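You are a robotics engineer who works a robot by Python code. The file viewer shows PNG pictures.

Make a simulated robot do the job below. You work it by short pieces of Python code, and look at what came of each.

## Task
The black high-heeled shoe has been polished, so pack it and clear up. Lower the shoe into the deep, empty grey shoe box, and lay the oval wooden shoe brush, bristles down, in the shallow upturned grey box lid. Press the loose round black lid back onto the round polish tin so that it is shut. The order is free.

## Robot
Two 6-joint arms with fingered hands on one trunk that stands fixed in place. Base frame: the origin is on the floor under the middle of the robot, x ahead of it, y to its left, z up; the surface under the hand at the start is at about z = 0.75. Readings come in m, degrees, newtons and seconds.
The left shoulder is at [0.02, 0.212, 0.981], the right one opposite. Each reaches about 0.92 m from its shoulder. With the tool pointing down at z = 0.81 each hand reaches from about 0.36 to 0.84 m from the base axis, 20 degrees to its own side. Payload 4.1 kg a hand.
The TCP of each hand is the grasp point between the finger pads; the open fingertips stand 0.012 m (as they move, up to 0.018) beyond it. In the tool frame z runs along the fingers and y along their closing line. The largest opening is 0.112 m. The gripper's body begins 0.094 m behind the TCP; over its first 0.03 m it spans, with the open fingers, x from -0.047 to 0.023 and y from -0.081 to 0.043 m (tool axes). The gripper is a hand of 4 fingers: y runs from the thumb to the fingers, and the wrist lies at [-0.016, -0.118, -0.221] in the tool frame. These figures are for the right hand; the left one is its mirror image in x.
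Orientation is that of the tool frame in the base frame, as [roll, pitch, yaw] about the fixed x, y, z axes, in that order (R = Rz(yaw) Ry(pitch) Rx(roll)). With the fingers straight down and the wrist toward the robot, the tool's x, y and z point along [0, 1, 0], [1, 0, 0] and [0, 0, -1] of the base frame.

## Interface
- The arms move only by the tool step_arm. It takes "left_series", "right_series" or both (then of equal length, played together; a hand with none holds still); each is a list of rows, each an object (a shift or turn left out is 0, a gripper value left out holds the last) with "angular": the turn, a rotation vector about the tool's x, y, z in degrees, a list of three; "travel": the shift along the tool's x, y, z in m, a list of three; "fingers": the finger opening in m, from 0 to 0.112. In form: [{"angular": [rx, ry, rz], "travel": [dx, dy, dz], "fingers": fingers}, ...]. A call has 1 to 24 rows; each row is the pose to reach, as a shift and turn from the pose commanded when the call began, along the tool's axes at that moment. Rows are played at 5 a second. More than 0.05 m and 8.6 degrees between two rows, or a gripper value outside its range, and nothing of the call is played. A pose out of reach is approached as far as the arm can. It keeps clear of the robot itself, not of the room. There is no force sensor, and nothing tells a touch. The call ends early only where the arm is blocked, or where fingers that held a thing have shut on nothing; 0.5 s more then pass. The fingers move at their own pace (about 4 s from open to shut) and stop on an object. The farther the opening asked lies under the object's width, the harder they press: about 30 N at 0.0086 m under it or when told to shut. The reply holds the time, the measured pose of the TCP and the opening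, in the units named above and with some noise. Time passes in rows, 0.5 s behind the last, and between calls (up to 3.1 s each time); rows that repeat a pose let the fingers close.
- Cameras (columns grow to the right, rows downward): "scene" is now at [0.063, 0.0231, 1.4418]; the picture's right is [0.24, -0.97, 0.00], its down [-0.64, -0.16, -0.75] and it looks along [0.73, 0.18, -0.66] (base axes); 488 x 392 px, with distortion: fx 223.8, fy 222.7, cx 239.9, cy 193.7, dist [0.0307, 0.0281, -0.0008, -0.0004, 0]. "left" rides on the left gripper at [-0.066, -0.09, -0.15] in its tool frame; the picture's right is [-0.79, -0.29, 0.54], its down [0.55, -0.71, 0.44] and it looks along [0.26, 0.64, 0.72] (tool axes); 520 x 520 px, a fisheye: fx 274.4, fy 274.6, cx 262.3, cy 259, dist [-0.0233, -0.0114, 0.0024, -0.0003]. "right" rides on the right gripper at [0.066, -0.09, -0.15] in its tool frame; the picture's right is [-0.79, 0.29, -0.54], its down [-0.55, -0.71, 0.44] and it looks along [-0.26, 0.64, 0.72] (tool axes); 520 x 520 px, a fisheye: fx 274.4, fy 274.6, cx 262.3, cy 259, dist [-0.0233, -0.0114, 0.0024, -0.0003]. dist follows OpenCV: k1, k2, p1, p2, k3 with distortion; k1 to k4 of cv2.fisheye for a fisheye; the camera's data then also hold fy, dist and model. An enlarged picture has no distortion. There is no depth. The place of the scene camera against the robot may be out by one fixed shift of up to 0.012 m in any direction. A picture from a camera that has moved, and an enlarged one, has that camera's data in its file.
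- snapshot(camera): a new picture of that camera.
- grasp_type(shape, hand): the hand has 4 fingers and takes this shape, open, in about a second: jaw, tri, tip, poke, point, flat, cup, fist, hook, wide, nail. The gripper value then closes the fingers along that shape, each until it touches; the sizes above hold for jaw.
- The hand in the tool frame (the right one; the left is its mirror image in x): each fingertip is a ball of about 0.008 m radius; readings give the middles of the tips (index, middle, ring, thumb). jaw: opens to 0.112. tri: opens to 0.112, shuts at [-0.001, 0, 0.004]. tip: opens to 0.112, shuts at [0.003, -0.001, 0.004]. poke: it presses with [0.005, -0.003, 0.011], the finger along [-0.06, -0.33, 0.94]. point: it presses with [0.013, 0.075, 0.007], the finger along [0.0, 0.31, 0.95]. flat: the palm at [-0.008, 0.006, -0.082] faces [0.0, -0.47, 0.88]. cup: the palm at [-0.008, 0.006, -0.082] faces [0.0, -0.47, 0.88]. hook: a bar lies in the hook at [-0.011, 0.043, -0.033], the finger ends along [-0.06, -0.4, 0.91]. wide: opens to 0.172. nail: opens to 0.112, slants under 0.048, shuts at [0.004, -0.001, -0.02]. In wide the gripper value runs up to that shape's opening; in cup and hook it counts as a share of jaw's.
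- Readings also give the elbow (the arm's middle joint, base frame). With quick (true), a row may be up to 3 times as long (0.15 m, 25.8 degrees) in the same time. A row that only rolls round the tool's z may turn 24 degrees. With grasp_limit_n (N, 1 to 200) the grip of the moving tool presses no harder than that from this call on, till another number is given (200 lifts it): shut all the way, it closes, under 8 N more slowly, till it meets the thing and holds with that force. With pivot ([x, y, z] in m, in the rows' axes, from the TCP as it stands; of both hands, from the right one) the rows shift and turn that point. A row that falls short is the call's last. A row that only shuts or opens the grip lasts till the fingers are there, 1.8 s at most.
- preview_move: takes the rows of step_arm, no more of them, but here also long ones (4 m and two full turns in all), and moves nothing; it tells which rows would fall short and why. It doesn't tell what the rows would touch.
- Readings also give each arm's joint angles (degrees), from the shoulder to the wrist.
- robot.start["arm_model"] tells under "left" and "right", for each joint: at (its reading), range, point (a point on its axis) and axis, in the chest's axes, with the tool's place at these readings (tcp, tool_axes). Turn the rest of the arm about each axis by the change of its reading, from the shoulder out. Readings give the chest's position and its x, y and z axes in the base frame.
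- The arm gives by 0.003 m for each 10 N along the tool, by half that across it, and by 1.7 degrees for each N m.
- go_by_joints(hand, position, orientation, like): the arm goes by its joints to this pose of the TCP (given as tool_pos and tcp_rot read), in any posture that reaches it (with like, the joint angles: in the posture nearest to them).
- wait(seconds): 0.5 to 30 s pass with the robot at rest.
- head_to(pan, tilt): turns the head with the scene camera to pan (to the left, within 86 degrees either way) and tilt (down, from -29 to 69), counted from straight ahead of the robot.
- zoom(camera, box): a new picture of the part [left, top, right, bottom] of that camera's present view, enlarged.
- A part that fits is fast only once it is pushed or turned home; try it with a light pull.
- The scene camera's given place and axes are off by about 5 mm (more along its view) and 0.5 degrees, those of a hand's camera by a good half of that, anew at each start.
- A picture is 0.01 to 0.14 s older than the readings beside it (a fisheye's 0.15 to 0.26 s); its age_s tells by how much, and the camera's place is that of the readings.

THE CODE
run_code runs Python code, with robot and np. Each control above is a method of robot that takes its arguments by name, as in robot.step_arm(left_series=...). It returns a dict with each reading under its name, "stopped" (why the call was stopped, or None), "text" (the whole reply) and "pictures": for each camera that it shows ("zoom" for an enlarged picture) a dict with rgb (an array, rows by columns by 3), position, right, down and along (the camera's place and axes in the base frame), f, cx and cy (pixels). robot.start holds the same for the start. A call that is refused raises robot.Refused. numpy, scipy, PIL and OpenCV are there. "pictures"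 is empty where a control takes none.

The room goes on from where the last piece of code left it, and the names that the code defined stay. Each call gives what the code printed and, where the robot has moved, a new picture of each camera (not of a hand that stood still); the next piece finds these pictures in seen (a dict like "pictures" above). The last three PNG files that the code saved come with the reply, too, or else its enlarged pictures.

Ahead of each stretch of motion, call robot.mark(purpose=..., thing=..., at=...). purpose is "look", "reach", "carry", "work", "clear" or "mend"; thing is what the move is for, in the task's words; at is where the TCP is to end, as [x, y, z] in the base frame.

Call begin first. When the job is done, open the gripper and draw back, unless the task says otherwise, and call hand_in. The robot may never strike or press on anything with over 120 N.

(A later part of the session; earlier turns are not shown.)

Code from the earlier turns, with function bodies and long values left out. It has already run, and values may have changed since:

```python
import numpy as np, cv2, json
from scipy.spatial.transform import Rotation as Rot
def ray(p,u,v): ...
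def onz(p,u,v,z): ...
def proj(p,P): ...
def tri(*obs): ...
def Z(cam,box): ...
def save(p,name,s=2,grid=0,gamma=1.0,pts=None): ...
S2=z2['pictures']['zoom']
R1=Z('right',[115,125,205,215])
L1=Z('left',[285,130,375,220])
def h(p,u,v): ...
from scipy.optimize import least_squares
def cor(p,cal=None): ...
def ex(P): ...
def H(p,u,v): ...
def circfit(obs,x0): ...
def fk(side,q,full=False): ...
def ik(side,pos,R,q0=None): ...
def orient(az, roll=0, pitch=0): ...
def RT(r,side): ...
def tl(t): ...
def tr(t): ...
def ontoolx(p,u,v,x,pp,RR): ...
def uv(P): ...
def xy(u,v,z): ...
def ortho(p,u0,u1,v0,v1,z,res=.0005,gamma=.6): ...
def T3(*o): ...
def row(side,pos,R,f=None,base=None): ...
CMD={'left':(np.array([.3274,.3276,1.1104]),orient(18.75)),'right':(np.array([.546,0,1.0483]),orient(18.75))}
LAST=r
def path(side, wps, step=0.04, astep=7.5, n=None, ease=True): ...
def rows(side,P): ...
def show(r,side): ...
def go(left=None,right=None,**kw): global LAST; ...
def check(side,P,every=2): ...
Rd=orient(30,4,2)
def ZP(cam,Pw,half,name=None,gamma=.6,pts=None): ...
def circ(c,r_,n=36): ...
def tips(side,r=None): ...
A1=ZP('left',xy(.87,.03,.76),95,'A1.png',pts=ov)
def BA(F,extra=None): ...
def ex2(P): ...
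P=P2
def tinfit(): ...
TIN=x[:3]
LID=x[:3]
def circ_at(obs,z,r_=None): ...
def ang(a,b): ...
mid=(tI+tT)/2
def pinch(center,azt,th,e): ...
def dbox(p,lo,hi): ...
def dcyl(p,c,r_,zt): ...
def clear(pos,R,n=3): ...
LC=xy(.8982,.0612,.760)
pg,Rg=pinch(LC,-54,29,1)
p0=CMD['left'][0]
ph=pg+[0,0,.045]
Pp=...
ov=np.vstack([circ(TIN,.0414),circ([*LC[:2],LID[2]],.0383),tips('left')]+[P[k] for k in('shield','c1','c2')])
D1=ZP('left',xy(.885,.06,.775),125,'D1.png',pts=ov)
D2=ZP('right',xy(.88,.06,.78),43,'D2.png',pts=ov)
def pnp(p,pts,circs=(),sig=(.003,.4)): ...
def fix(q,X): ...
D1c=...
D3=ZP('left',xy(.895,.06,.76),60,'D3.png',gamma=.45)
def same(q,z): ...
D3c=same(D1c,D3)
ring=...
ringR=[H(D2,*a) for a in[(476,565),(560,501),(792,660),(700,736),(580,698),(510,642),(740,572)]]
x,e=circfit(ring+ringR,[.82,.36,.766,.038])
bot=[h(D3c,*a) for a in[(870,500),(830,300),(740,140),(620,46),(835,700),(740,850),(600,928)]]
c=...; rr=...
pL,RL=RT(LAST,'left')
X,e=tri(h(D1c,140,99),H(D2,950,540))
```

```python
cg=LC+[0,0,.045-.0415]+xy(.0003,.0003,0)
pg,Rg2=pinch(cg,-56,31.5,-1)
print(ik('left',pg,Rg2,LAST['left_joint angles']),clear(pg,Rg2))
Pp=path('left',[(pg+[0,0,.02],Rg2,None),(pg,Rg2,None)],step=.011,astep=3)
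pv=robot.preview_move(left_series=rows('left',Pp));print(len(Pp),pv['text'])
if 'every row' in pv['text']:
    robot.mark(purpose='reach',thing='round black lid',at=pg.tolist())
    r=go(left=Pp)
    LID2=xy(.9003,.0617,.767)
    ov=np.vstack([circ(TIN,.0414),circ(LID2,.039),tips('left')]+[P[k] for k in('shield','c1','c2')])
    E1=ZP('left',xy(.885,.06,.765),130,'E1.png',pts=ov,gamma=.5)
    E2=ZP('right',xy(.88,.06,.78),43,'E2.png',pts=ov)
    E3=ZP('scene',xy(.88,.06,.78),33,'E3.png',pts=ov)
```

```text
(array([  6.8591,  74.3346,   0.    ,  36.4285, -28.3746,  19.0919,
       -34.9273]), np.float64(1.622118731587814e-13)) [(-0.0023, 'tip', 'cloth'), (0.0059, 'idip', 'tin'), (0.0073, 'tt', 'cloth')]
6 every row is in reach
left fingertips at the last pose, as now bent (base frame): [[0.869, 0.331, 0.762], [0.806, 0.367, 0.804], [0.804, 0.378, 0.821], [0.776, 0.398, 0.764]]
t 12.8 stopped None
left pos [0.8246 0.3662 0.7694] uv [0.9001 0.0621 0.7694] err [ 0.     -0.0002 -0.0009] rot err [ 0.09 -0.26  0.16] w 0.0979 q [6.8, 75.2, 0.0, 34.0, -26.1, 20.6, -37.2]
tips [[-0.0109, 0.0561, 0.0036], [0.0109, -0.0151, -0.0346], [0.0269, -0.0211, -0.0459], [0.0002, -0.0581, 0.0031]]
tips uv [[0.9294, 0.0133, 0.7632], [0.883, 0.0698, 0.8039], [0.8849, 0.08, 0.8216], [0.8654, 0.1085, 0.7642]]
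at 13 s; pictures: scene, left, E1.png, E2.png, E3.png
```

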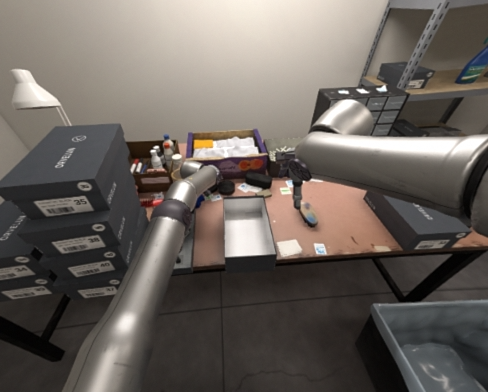

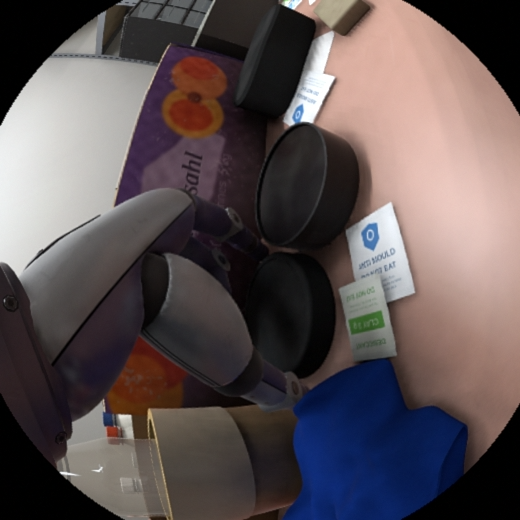

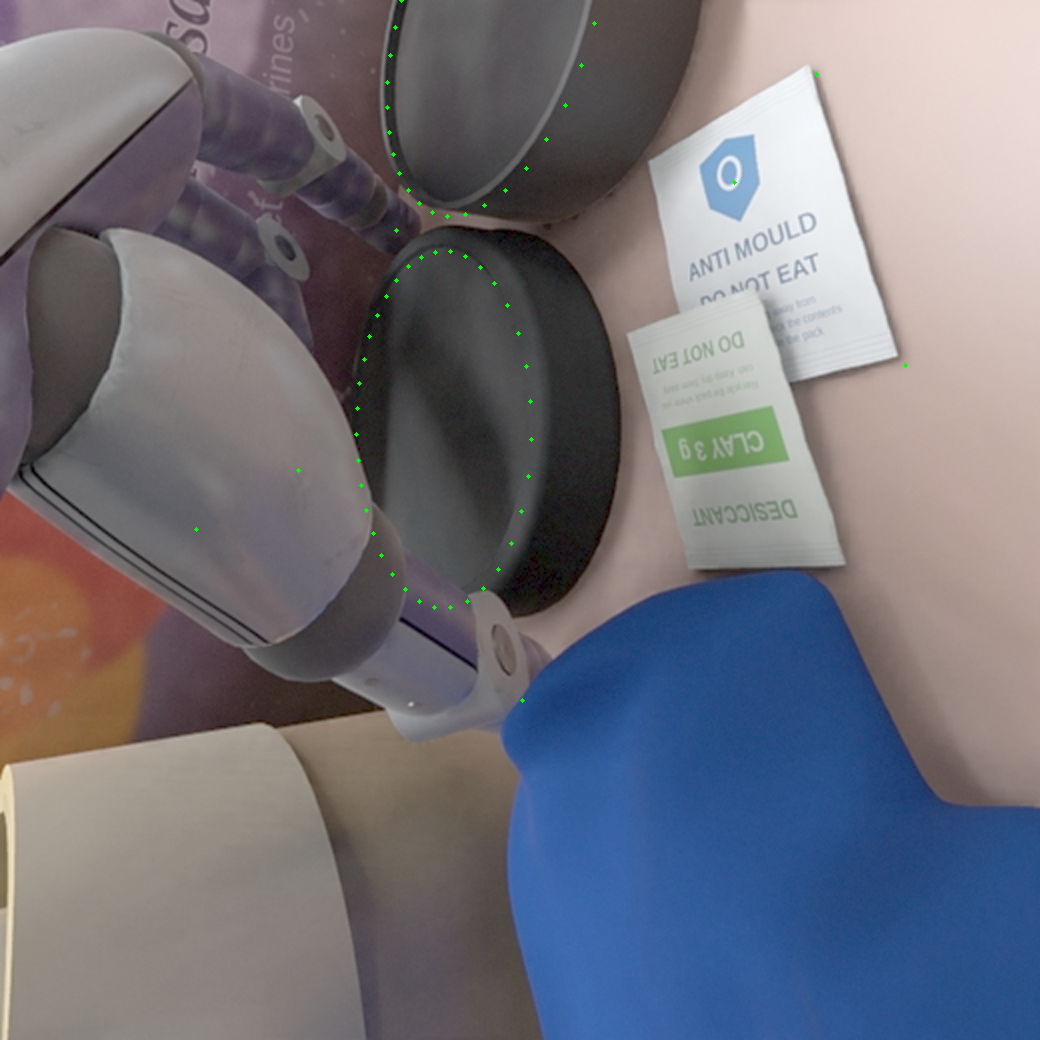

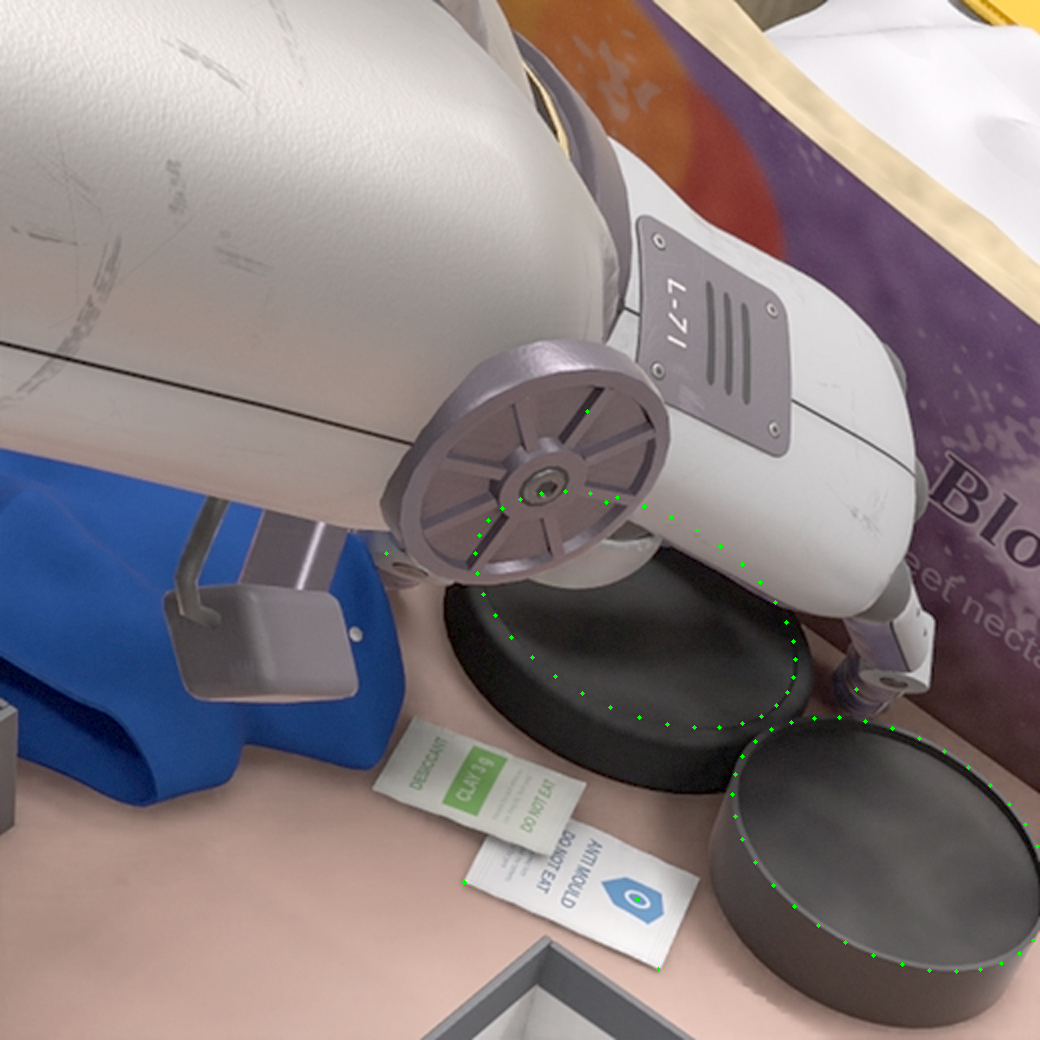

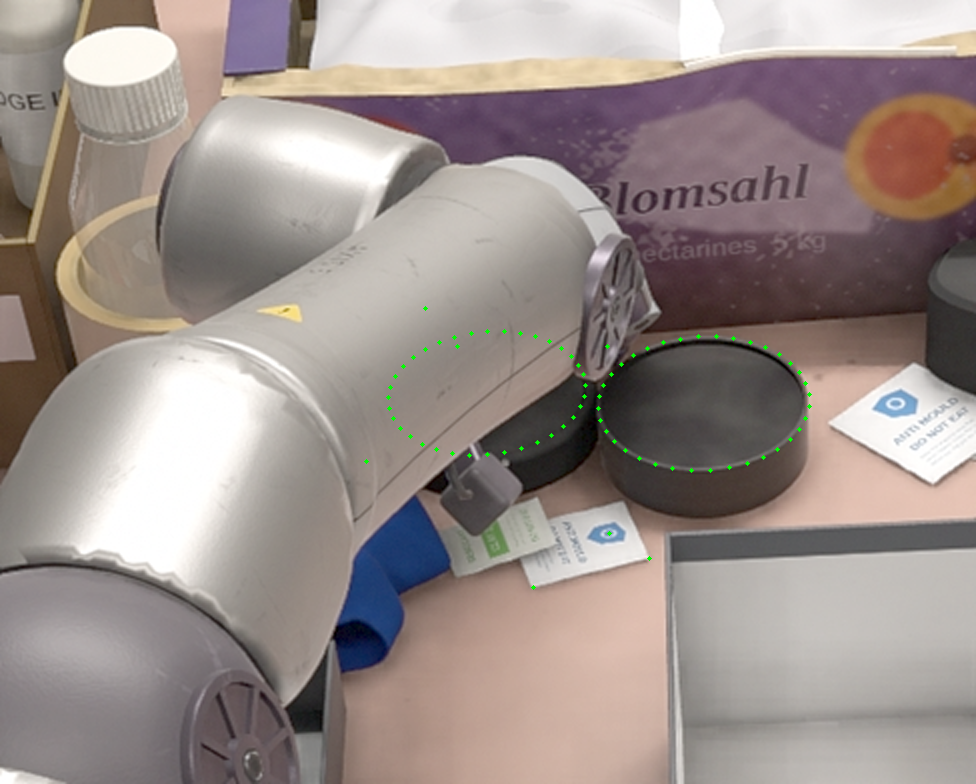

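```python
E1c=pnp(E1,[(P['shield'],729,173),(P['c1'],809,65),(P['c2'],898,357),(P['c3'],649,162)],[(TIN,.0414,[(380,90),(447,210),(520,163),(572,70),(400,180)])])
t_=uv(fix(E1c,tips('left')));print(t_)
pL,RL=RT(LAST,'left')
X,e=tri(h(E1c,323,128),H(E2,894,683));print('hubI',uv(X),e,(X-fix(E1c,pL))@RL)
X,e=tri(h(E1c,503,649),H(E2,407,569));print('hubT',uv(X),e,(X-fix(E1c,pL))@RL)
m_=uv(fix(E1c,pL+RL@mid));print('closed mid',m_,'lid',uv(LID2))
```

```text
pnp shift [ 0.0005  0.0007 -0.0008] rot [0.0819 0.32   0.0358] maxres 0.8
[[0.9295 0.0144 0.7614]
 [0.8832 0.0707 0.8025]
 [0.8852 0.0809 0.8202]
 [0.8654 0.1095 0.763 ]]
hubI [ 0.9033 -0.0015  0.7947] [0.0002, 0.0002] [-0.0198  0.0536 -0.0405]
hubT [0.8498 0.0947 0.779 ] [0.0007, 0.0007] [-0.0098 -0.0555 -0.0219]
closed mid [0.8985 0.0624 0.761 ] lid [0.9003 0.0617 0.767 ]
at 13 s; pictures: none, as the robot has not moved
```

```python
p1=CMD['left'][0]+xy(.0015,-.0002,-.001)
robot.mark(purpose='reach',thing='round black lid',at=p1.tolist())
r=go(left=[(p1,Rg2,.094),(p1,Rg2,.07)],grasp_limit_n=12)
E4=ZP('left',xy(.885,.06,.765),130,'E4.png',pts=tips('left'),gamma=.5)
E5=ZP('right',xy(.88,.06,.78),43,'E5.png',pts=circ(LID2,.039))
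```

```text
t 14.1 stopped None
left pos [0.8264 0.3661 0.7684] uv [0.9018 0.0614 0.7684] err [ 0.0004 -0.0006 -0.0009] rot err [-0.06 -0.16  0.08] w 0.0903 q [6.8, 76.5, 0.0, 30.9, -24.2, 22.3, -39.3]
tips [[-0.01, 0.0477, 0.0051], [0.0114, -0.0185, -0.0424], [0.0266, -0.023, -0.0525], [0.0003, -0.0532, 0.0043]]
tips uv [[0.9271, 0.0201, 0.7611], [0.8794, 0.0698, 0.8096], [0.8822, 0.0787, 0.8259], [0.8707, 0.1044, 0.7623]]
at 14 s; pictures: scene, left, E4.png, E5.png
```

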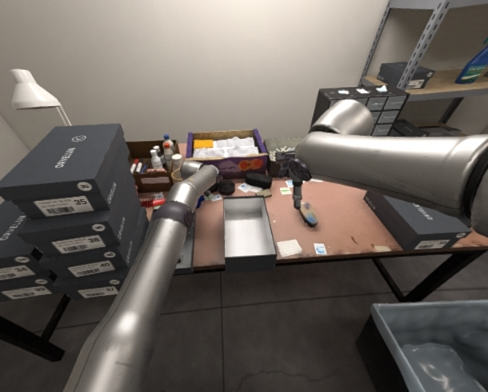

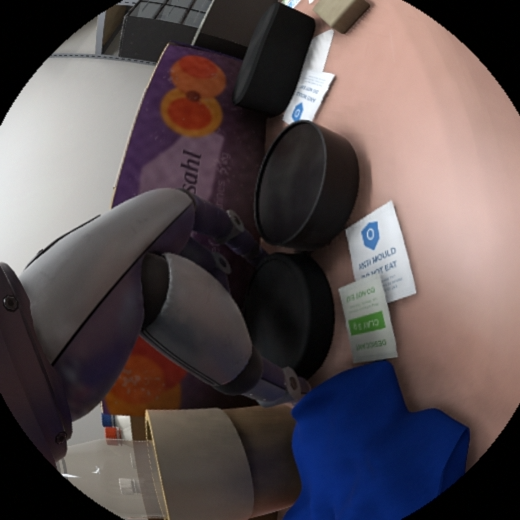

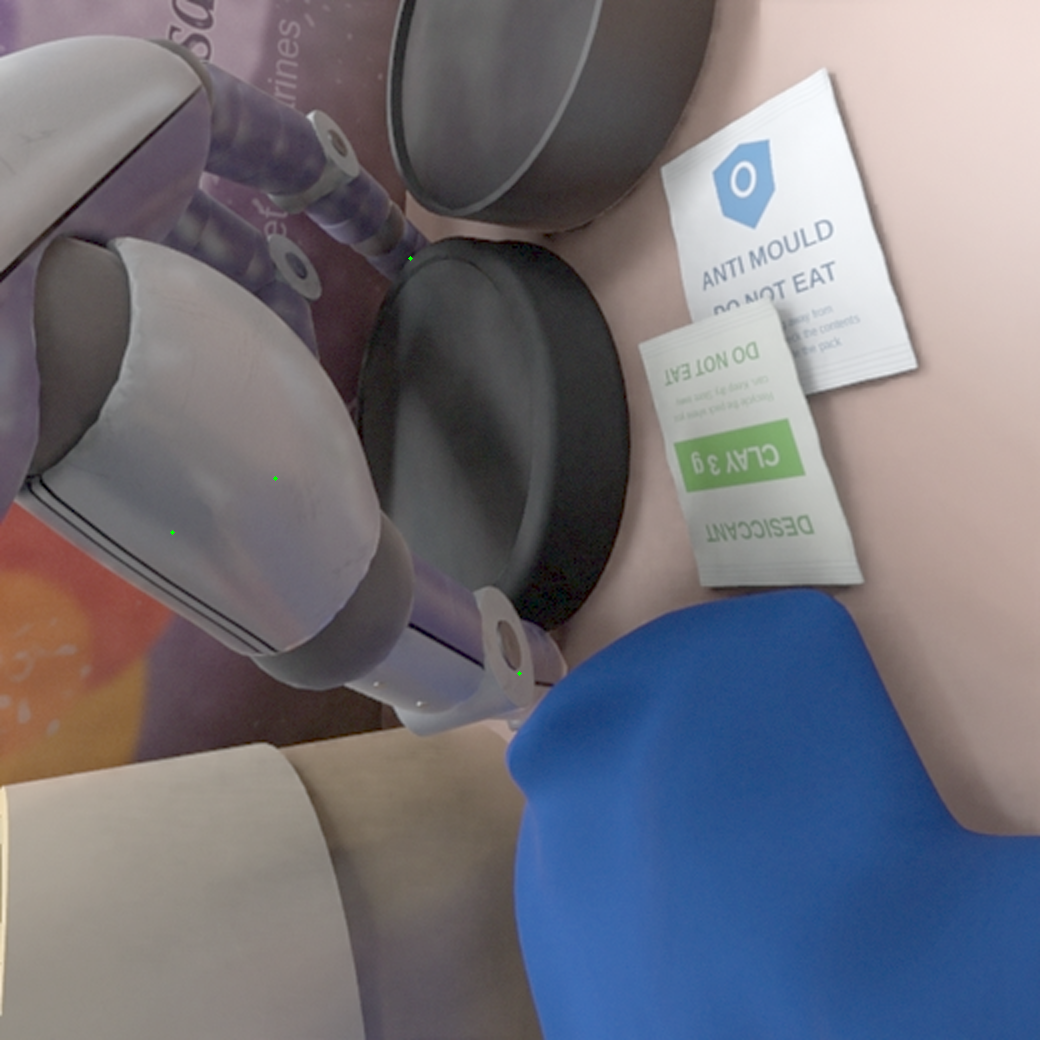

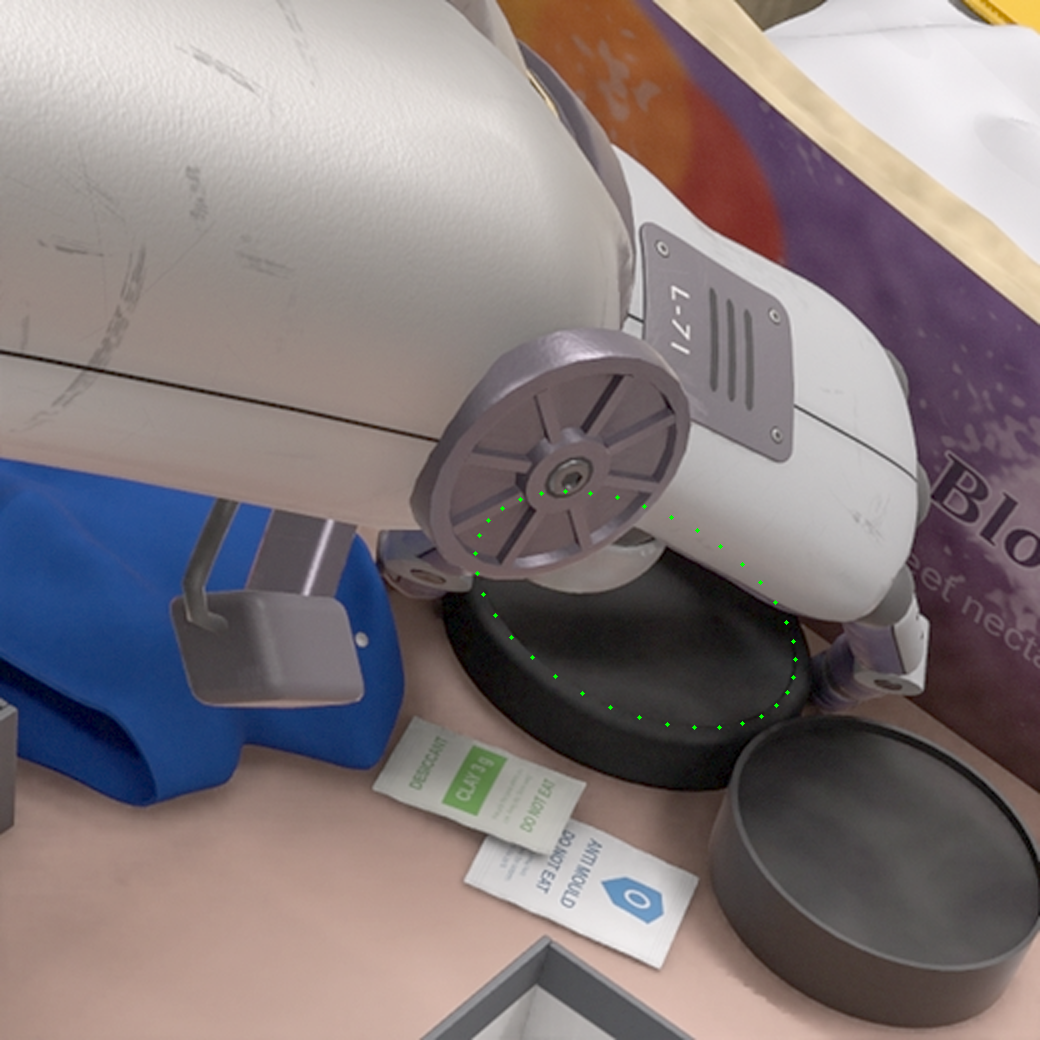

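```python
robot.mark(purpose='carry',thing='round black lid',at=(p1+TIN-LID2+[0,0,.004]).tolist())
r=go(left=[(p1+[0,0,dz],Rg2,None) for dz in(.003,.009,.018,.027,.033)])
E4=ZP('left',xy(.885,.05,.785),130,'E4.png',pts=circ(LID2+[0,0,.033],.039),gamma=.5)
E5=ZP('right',xy(.88,.04,.79),43,'E5.png',pts=circ(LID2+[0,0,.033],.039))
```

```text
t 15.6 stopped None
left pos [0.8261 0.367  0.8002] uv [0.9018 0.0623 0.8002] err [ 0.0001  0.0003 -0.0021] rot err [-0.06 -0.16  0.08] w 0.09 q [5.7, 73.6, 0.0, 31.2, -23.5, 25.0, -39.7]
tips [[-0.01, 0.0477, 0.0051], [0.0109, -0.0198, -0.0542], [0.0282, -0.024, -0.0625], [0.0003, -0.0532, 0.0043]]
tips uv [[0.9272, 0.021, 0.7929], [0.8732, 0.068, 0.8512], [0.8783, 0.0784, 0.867], [0.8707, 0.1053, 0.7941]]
at 16 s; pictures: scene, left, E4.png, E5.png
```

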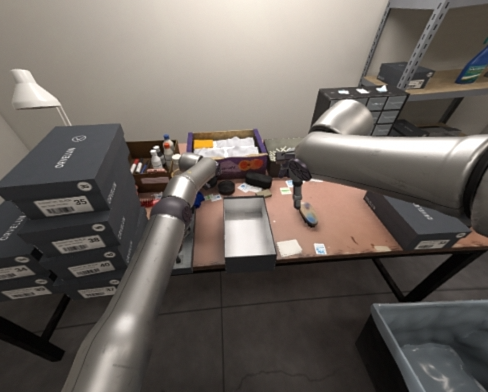

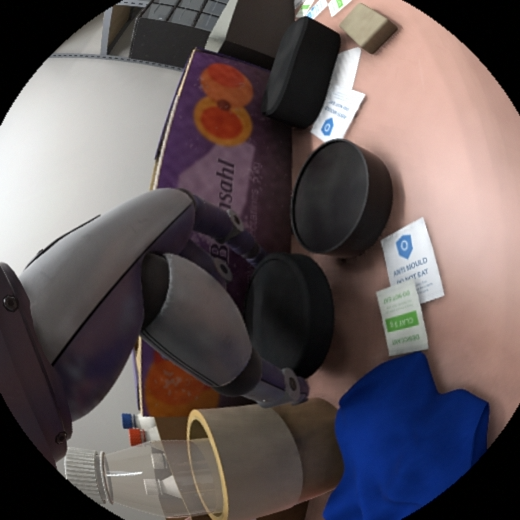

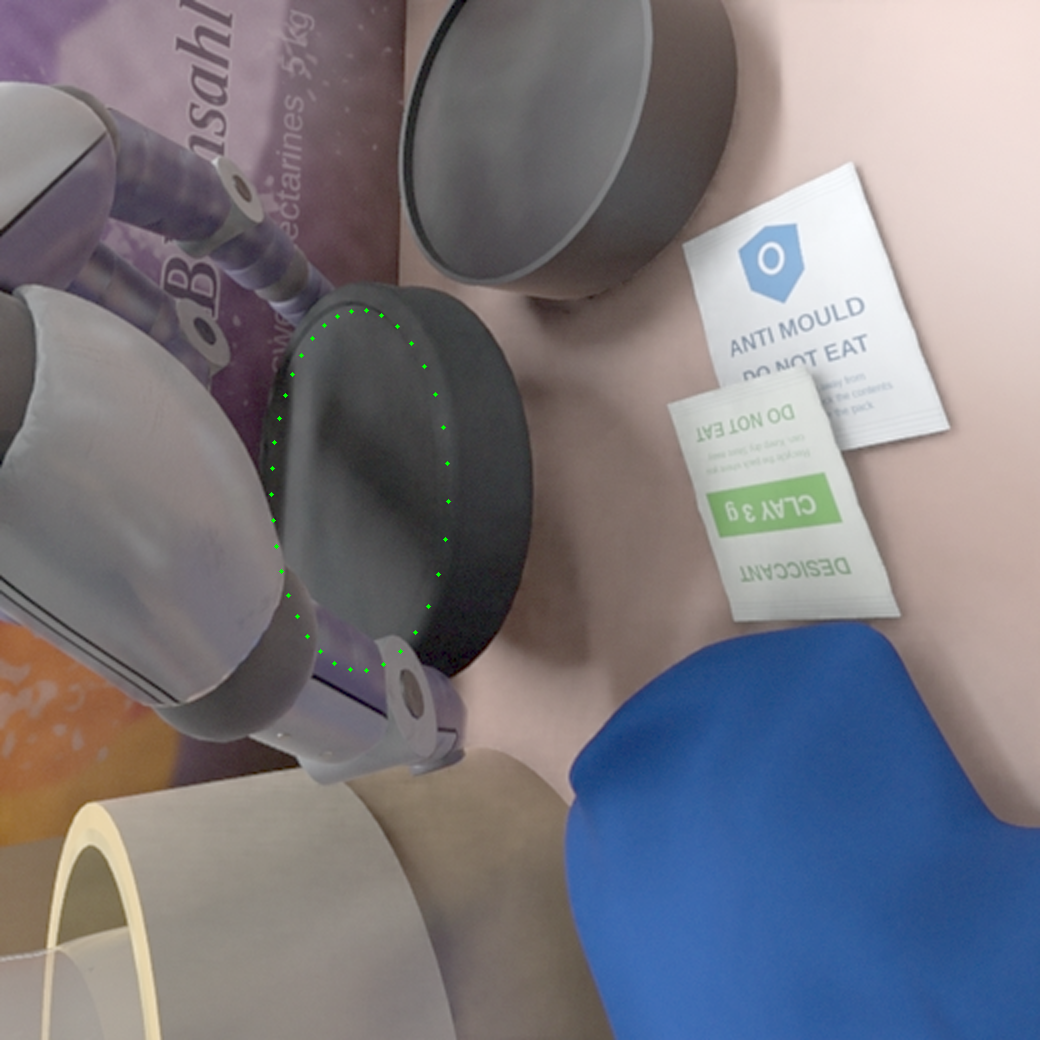

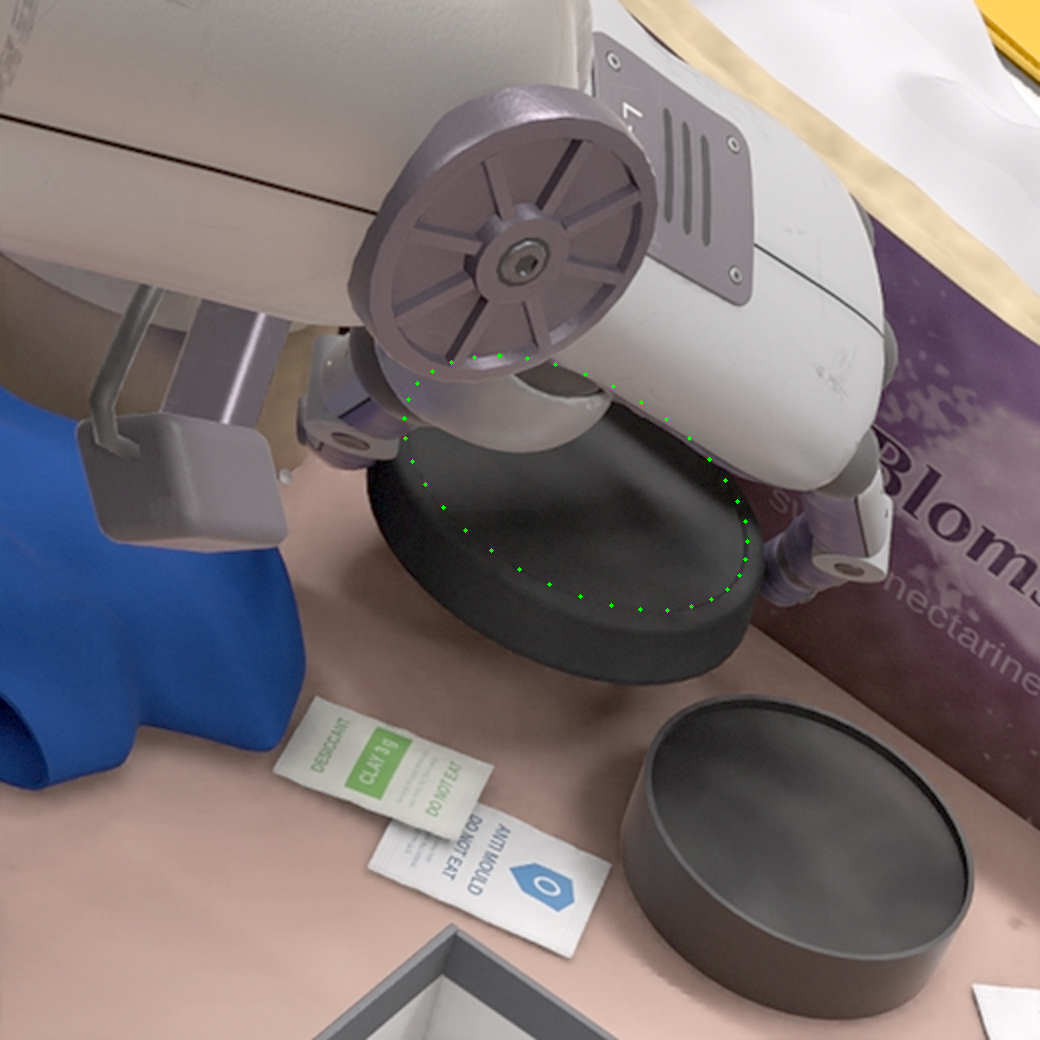

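```python
p2=CMD['left'][0]+xy(.8777-.9003,-.0237-.0625,0)
Pp=path('left',[((CMD['left'][0]+p2)/2+[0,0,.008],Rg2,None),(p2,Rg2,None)],step=.016)
Pp=[(a,b,None) for a,b,c in Pp]
check('left',Pp,2)
r=go(left=Pp)
ov=np.vstack([circ([*TIN[:2],.799],.039),circ([*TIN[:2],.7815],.0444),circ([*TIN[:2],.7495],.0414)])
G1=ZP('left',xy(.865,-.015,.775),120,'G1.png',gamma=.5)
G2=ZP('right',xy(.87,-.01,.78),43,'G2.png',gamma=.5,pts=ov)
G3=ZP('scene',xy(.87,-.01,.78),33,'G3.png',gamma=.5,pts=ov)
```

```text
0 tcp [0.9   0.057 0.803] q [  5.  72.   0.  35. -27.  23. -36.] e0.0000 elb [0.45 0.12 1.04] wr [0.74 0.09 0.99]
2 tcp [0.894 0.033 0.806] q [  4.  71.   0.  40. -35.  20. -27.] e0.0000 elb [0.45 0.12 1.05] wr [0.74 0.07 1.  ]
4 tcp [0.887 0.005 0.806] q [  2.  71.   0.  45. -46.  18. -14.] e0.0000 elb [0.45 0.11 1.06] wr [0.73 0.04 1.  ]
6 tcp [ 0.88  -0.019  0.803] q [  1.  71.   0.  47. -54.  17.  -5.] e0.0000 elb [0.44 0.1  1.06] wr [0.72 0.02 0.99]
7 tcp [ 0.879 -0.024  0.802] q [  0.  71.   0.  47. -56.  17.  -3.] e0.0000 elb [0.44 0.1  1.06] wr [0.72 0.01 0.99]
every row is in reach
left fingertips at the last pose, as now bent (base frame): [[0.873, 0.247, 0.794], [0.806, 0.274, 0.852], [0.807, 0.284, 0.868], [0.791, 0.308, 0.796]]
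t 17.5 stopped None
left pos [0.8341 0.2775 0.8008] uv [ 0.8787 -0.0245  0.8008] err [-0.0002 -0.0005 -0.0015] rot err [-0.06 -0.16  0.08] w 0.0899 q [0.1, 71.5, 0.0, 46.7, -54.1, 17.6, -4.8]
tips [[-0.01, 0.0477, 0.0051], [0.0115, -0.0201, -0.0551], [0.0282, -0.024, -0.0625], [-0.0014, -0.0524, 0.0044]]
tips uv [[0.9041, -0.0658, 0.7935], [0.85, -0.0185, 0.8529], [0.8553, -0.0084, 0.8676], [0.8471, 0.0169, 0.7938]]
at 17 s; pictures: scene, left, G1.png, G2.png, G3.png
```

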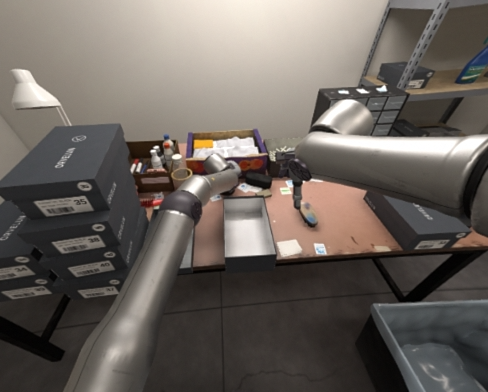

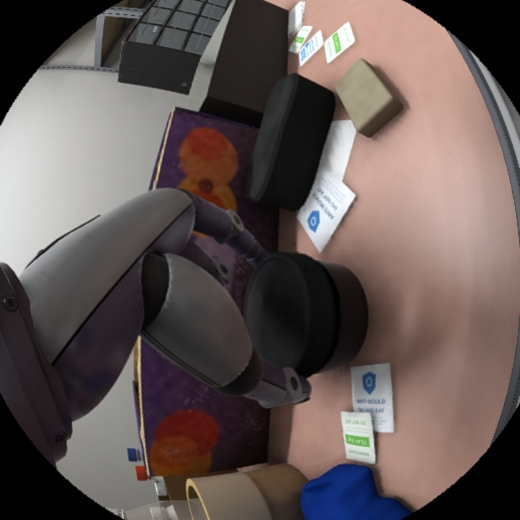

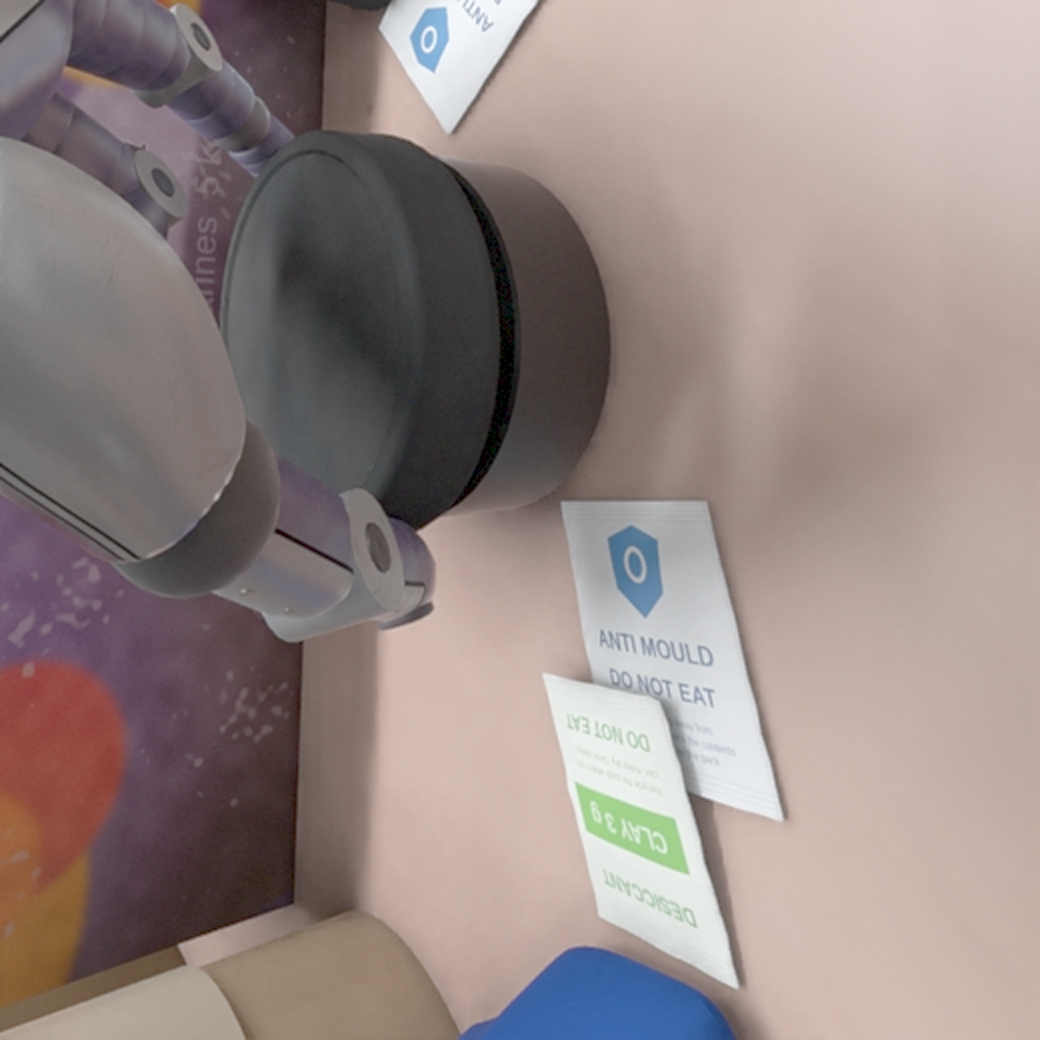

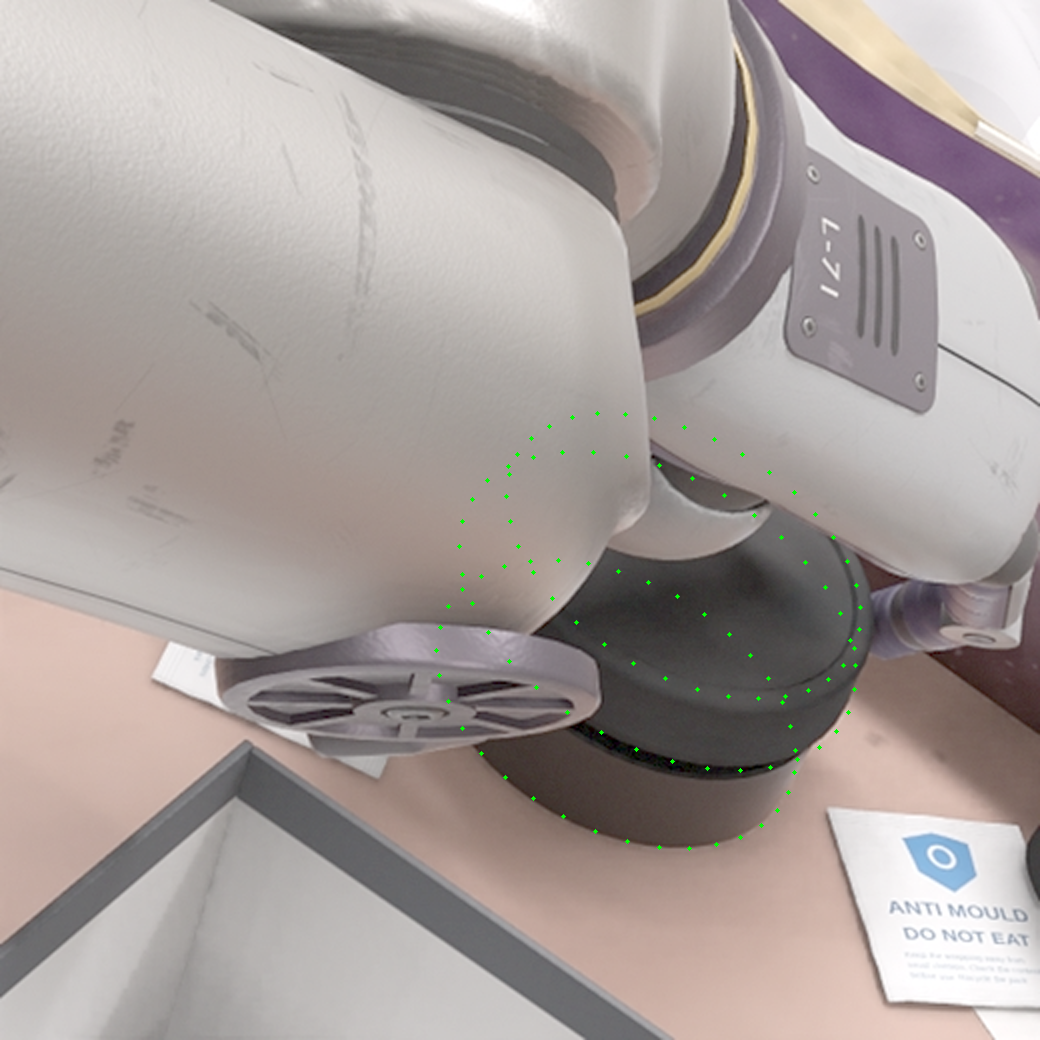

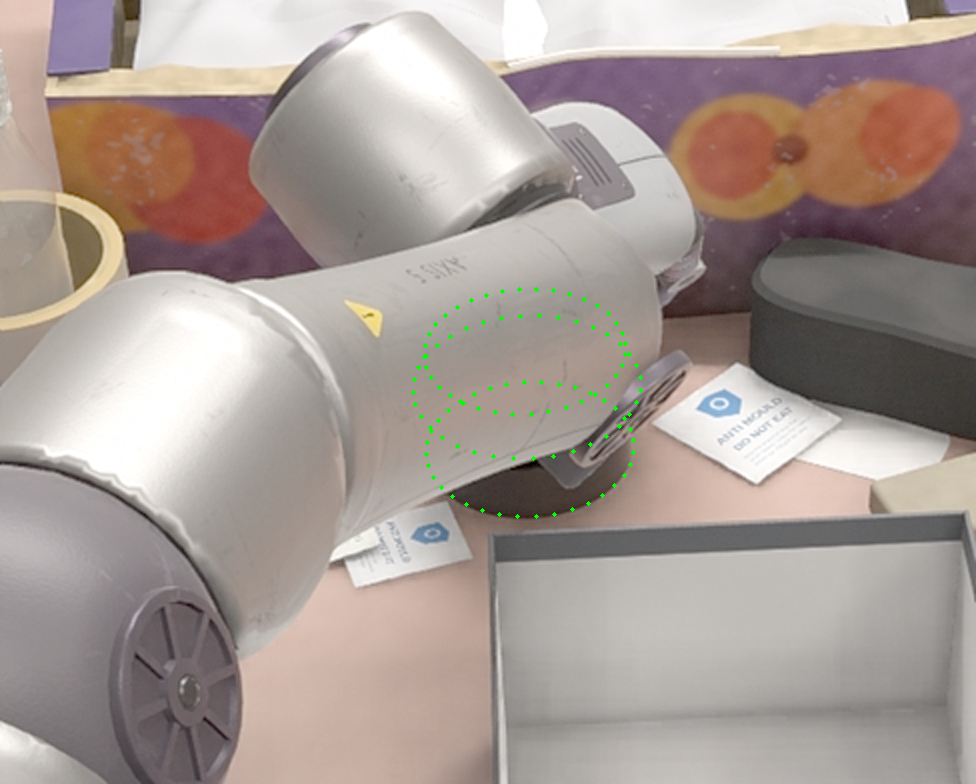

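```python
G1c=pnp(G1,[(P['shield'],635,565),(P['c1'],708,501),(P['c2'],784,821),(P['c3'],560,501),(P['am'],450,133)])
G4=ZP('left',[*TIN[:2],.778],70,'G4.png',gamma=.45);G4c=same(G1c,G4)
save(G4,'G4o.png',gamma=.45,pts=proj(G4c,np.vstack([ov,circ(TIN,.0414)])))
```

```text
pnp shift [ 0.0004  0.0033 -0.0014] rot [-0.0858  0.011   0.1315] maxres 1.08
at 17 s; pictures: G4.png, G4o.png
```

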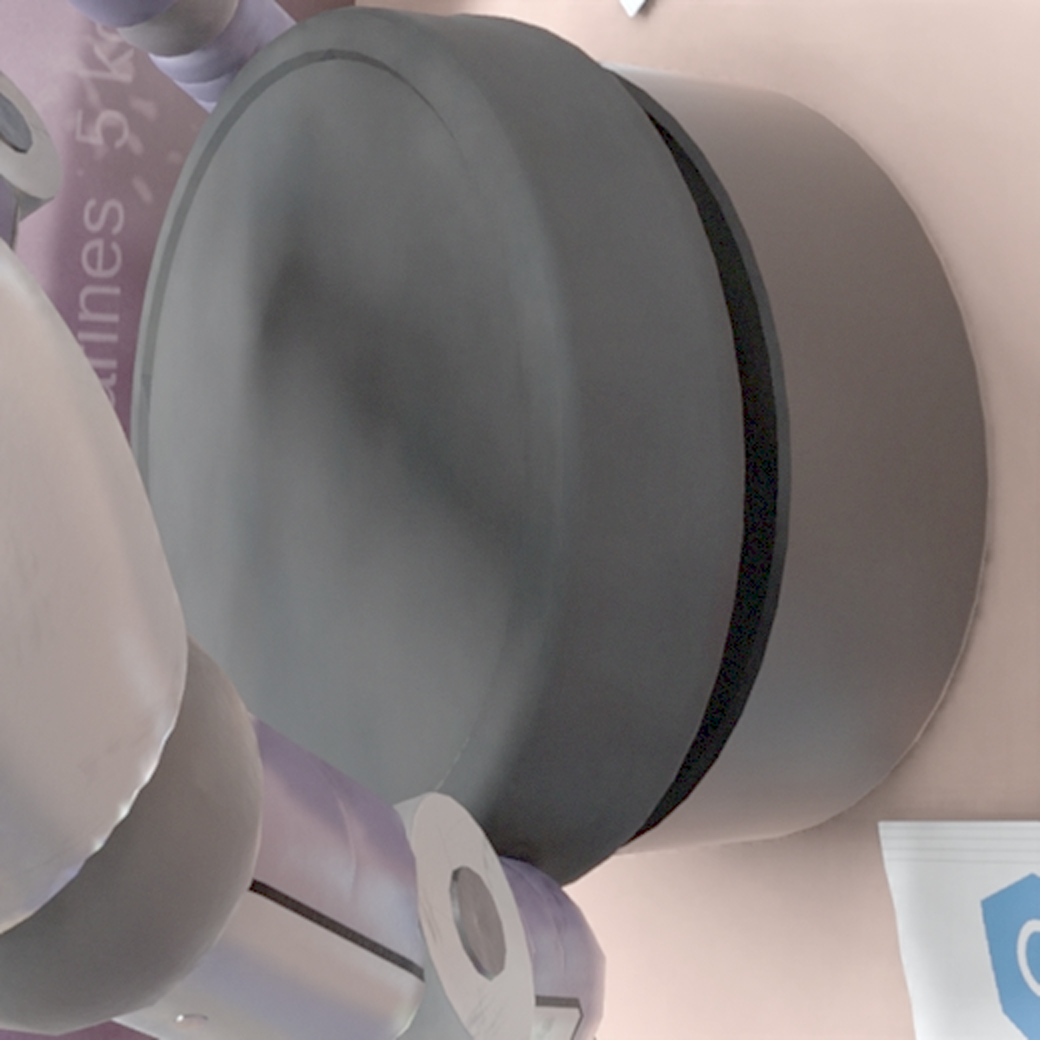

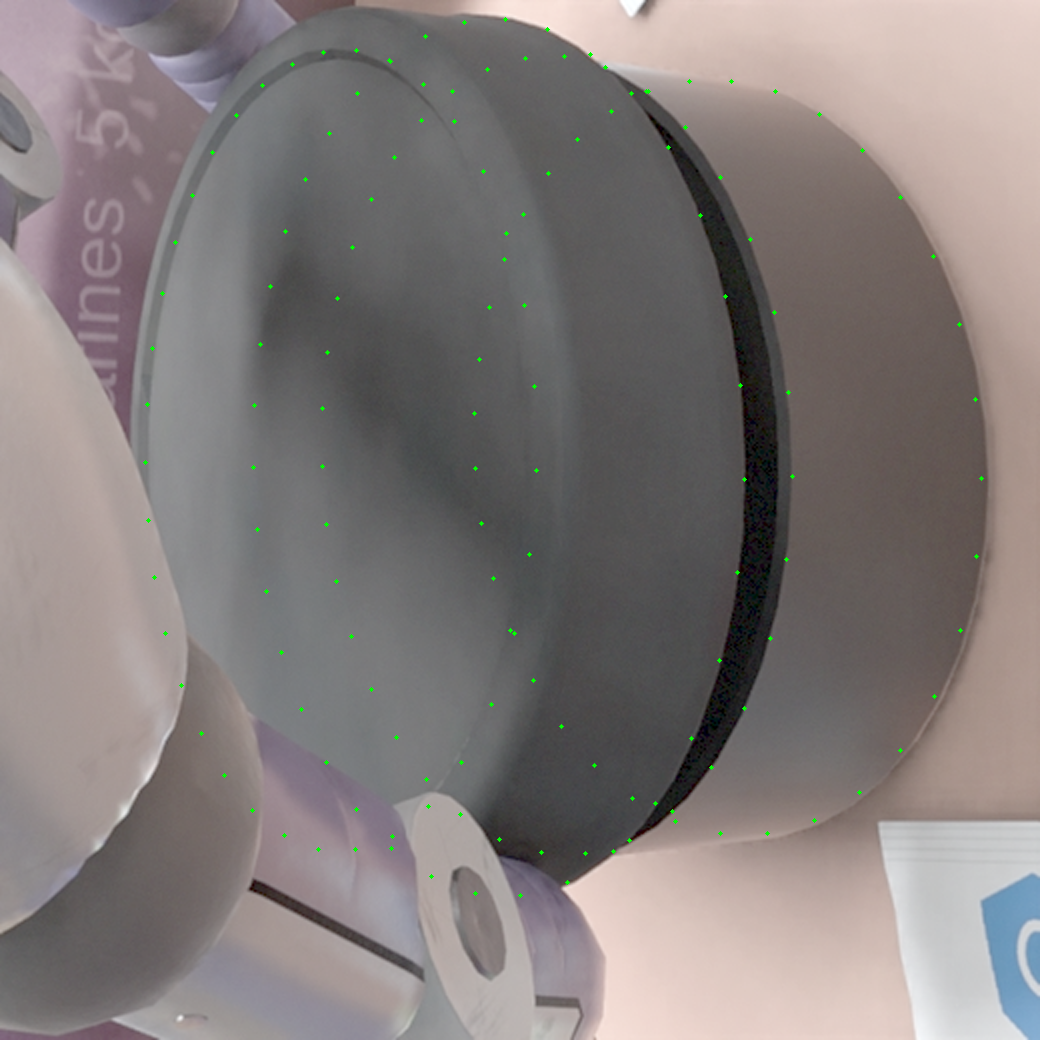

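```python
p2=CMD['left'][0]
robot.mark(purpose='carry',thing='round black lid',at=(p2+[0,0,-.017]).tolist())
r=go(left=[(p2+[0,0,-dz],Rg2,None) for dz in(.003,.0065,.01,.0135,.017)])
def lidov(zb): return np.vstack([circ([*TIN[:2],zb+.0175],.039),circ([*TIN[:2],zb],.0444),circ([*TIN[:2],.7495],.0414)])
G1=ZP('left',xy(.865,-.015,.765),120,'G1.png',gamma=.5)
G2=ZP('right',xy(.87,-.01,.78),43,'G2.png',gamma=.5,pts=lidov(.765))
```

```text
t 18.7 stopped None
left pos [0.8355 0.2767 0.7906] uv [ 0.8798 -0.0257  0.7906] err [ 0.0012 -0.0013  0.0053] rot err [-0.11  0.05  0.  ] w 0.0888 q [0.9, 72.6, 0.0, 47.2, -58.2, 16.1, -1.0]
tips [[-0.01, 0.0477, 0.0051], [0.0115, -0.0201, -0.0551], [0.0282, -0.024, -0.0625], [0.0032, -0.0523, 0.0041]]
tips uv [[0.9052, -0.067, 0.7834], [0.8508, -0.0198, 0.8426], [0.856, -0.0097, 0.8574], [0.851, 0.0181, 0.7862]]
at 19 s; pictures: scene, left, G1.png, G2.png
```

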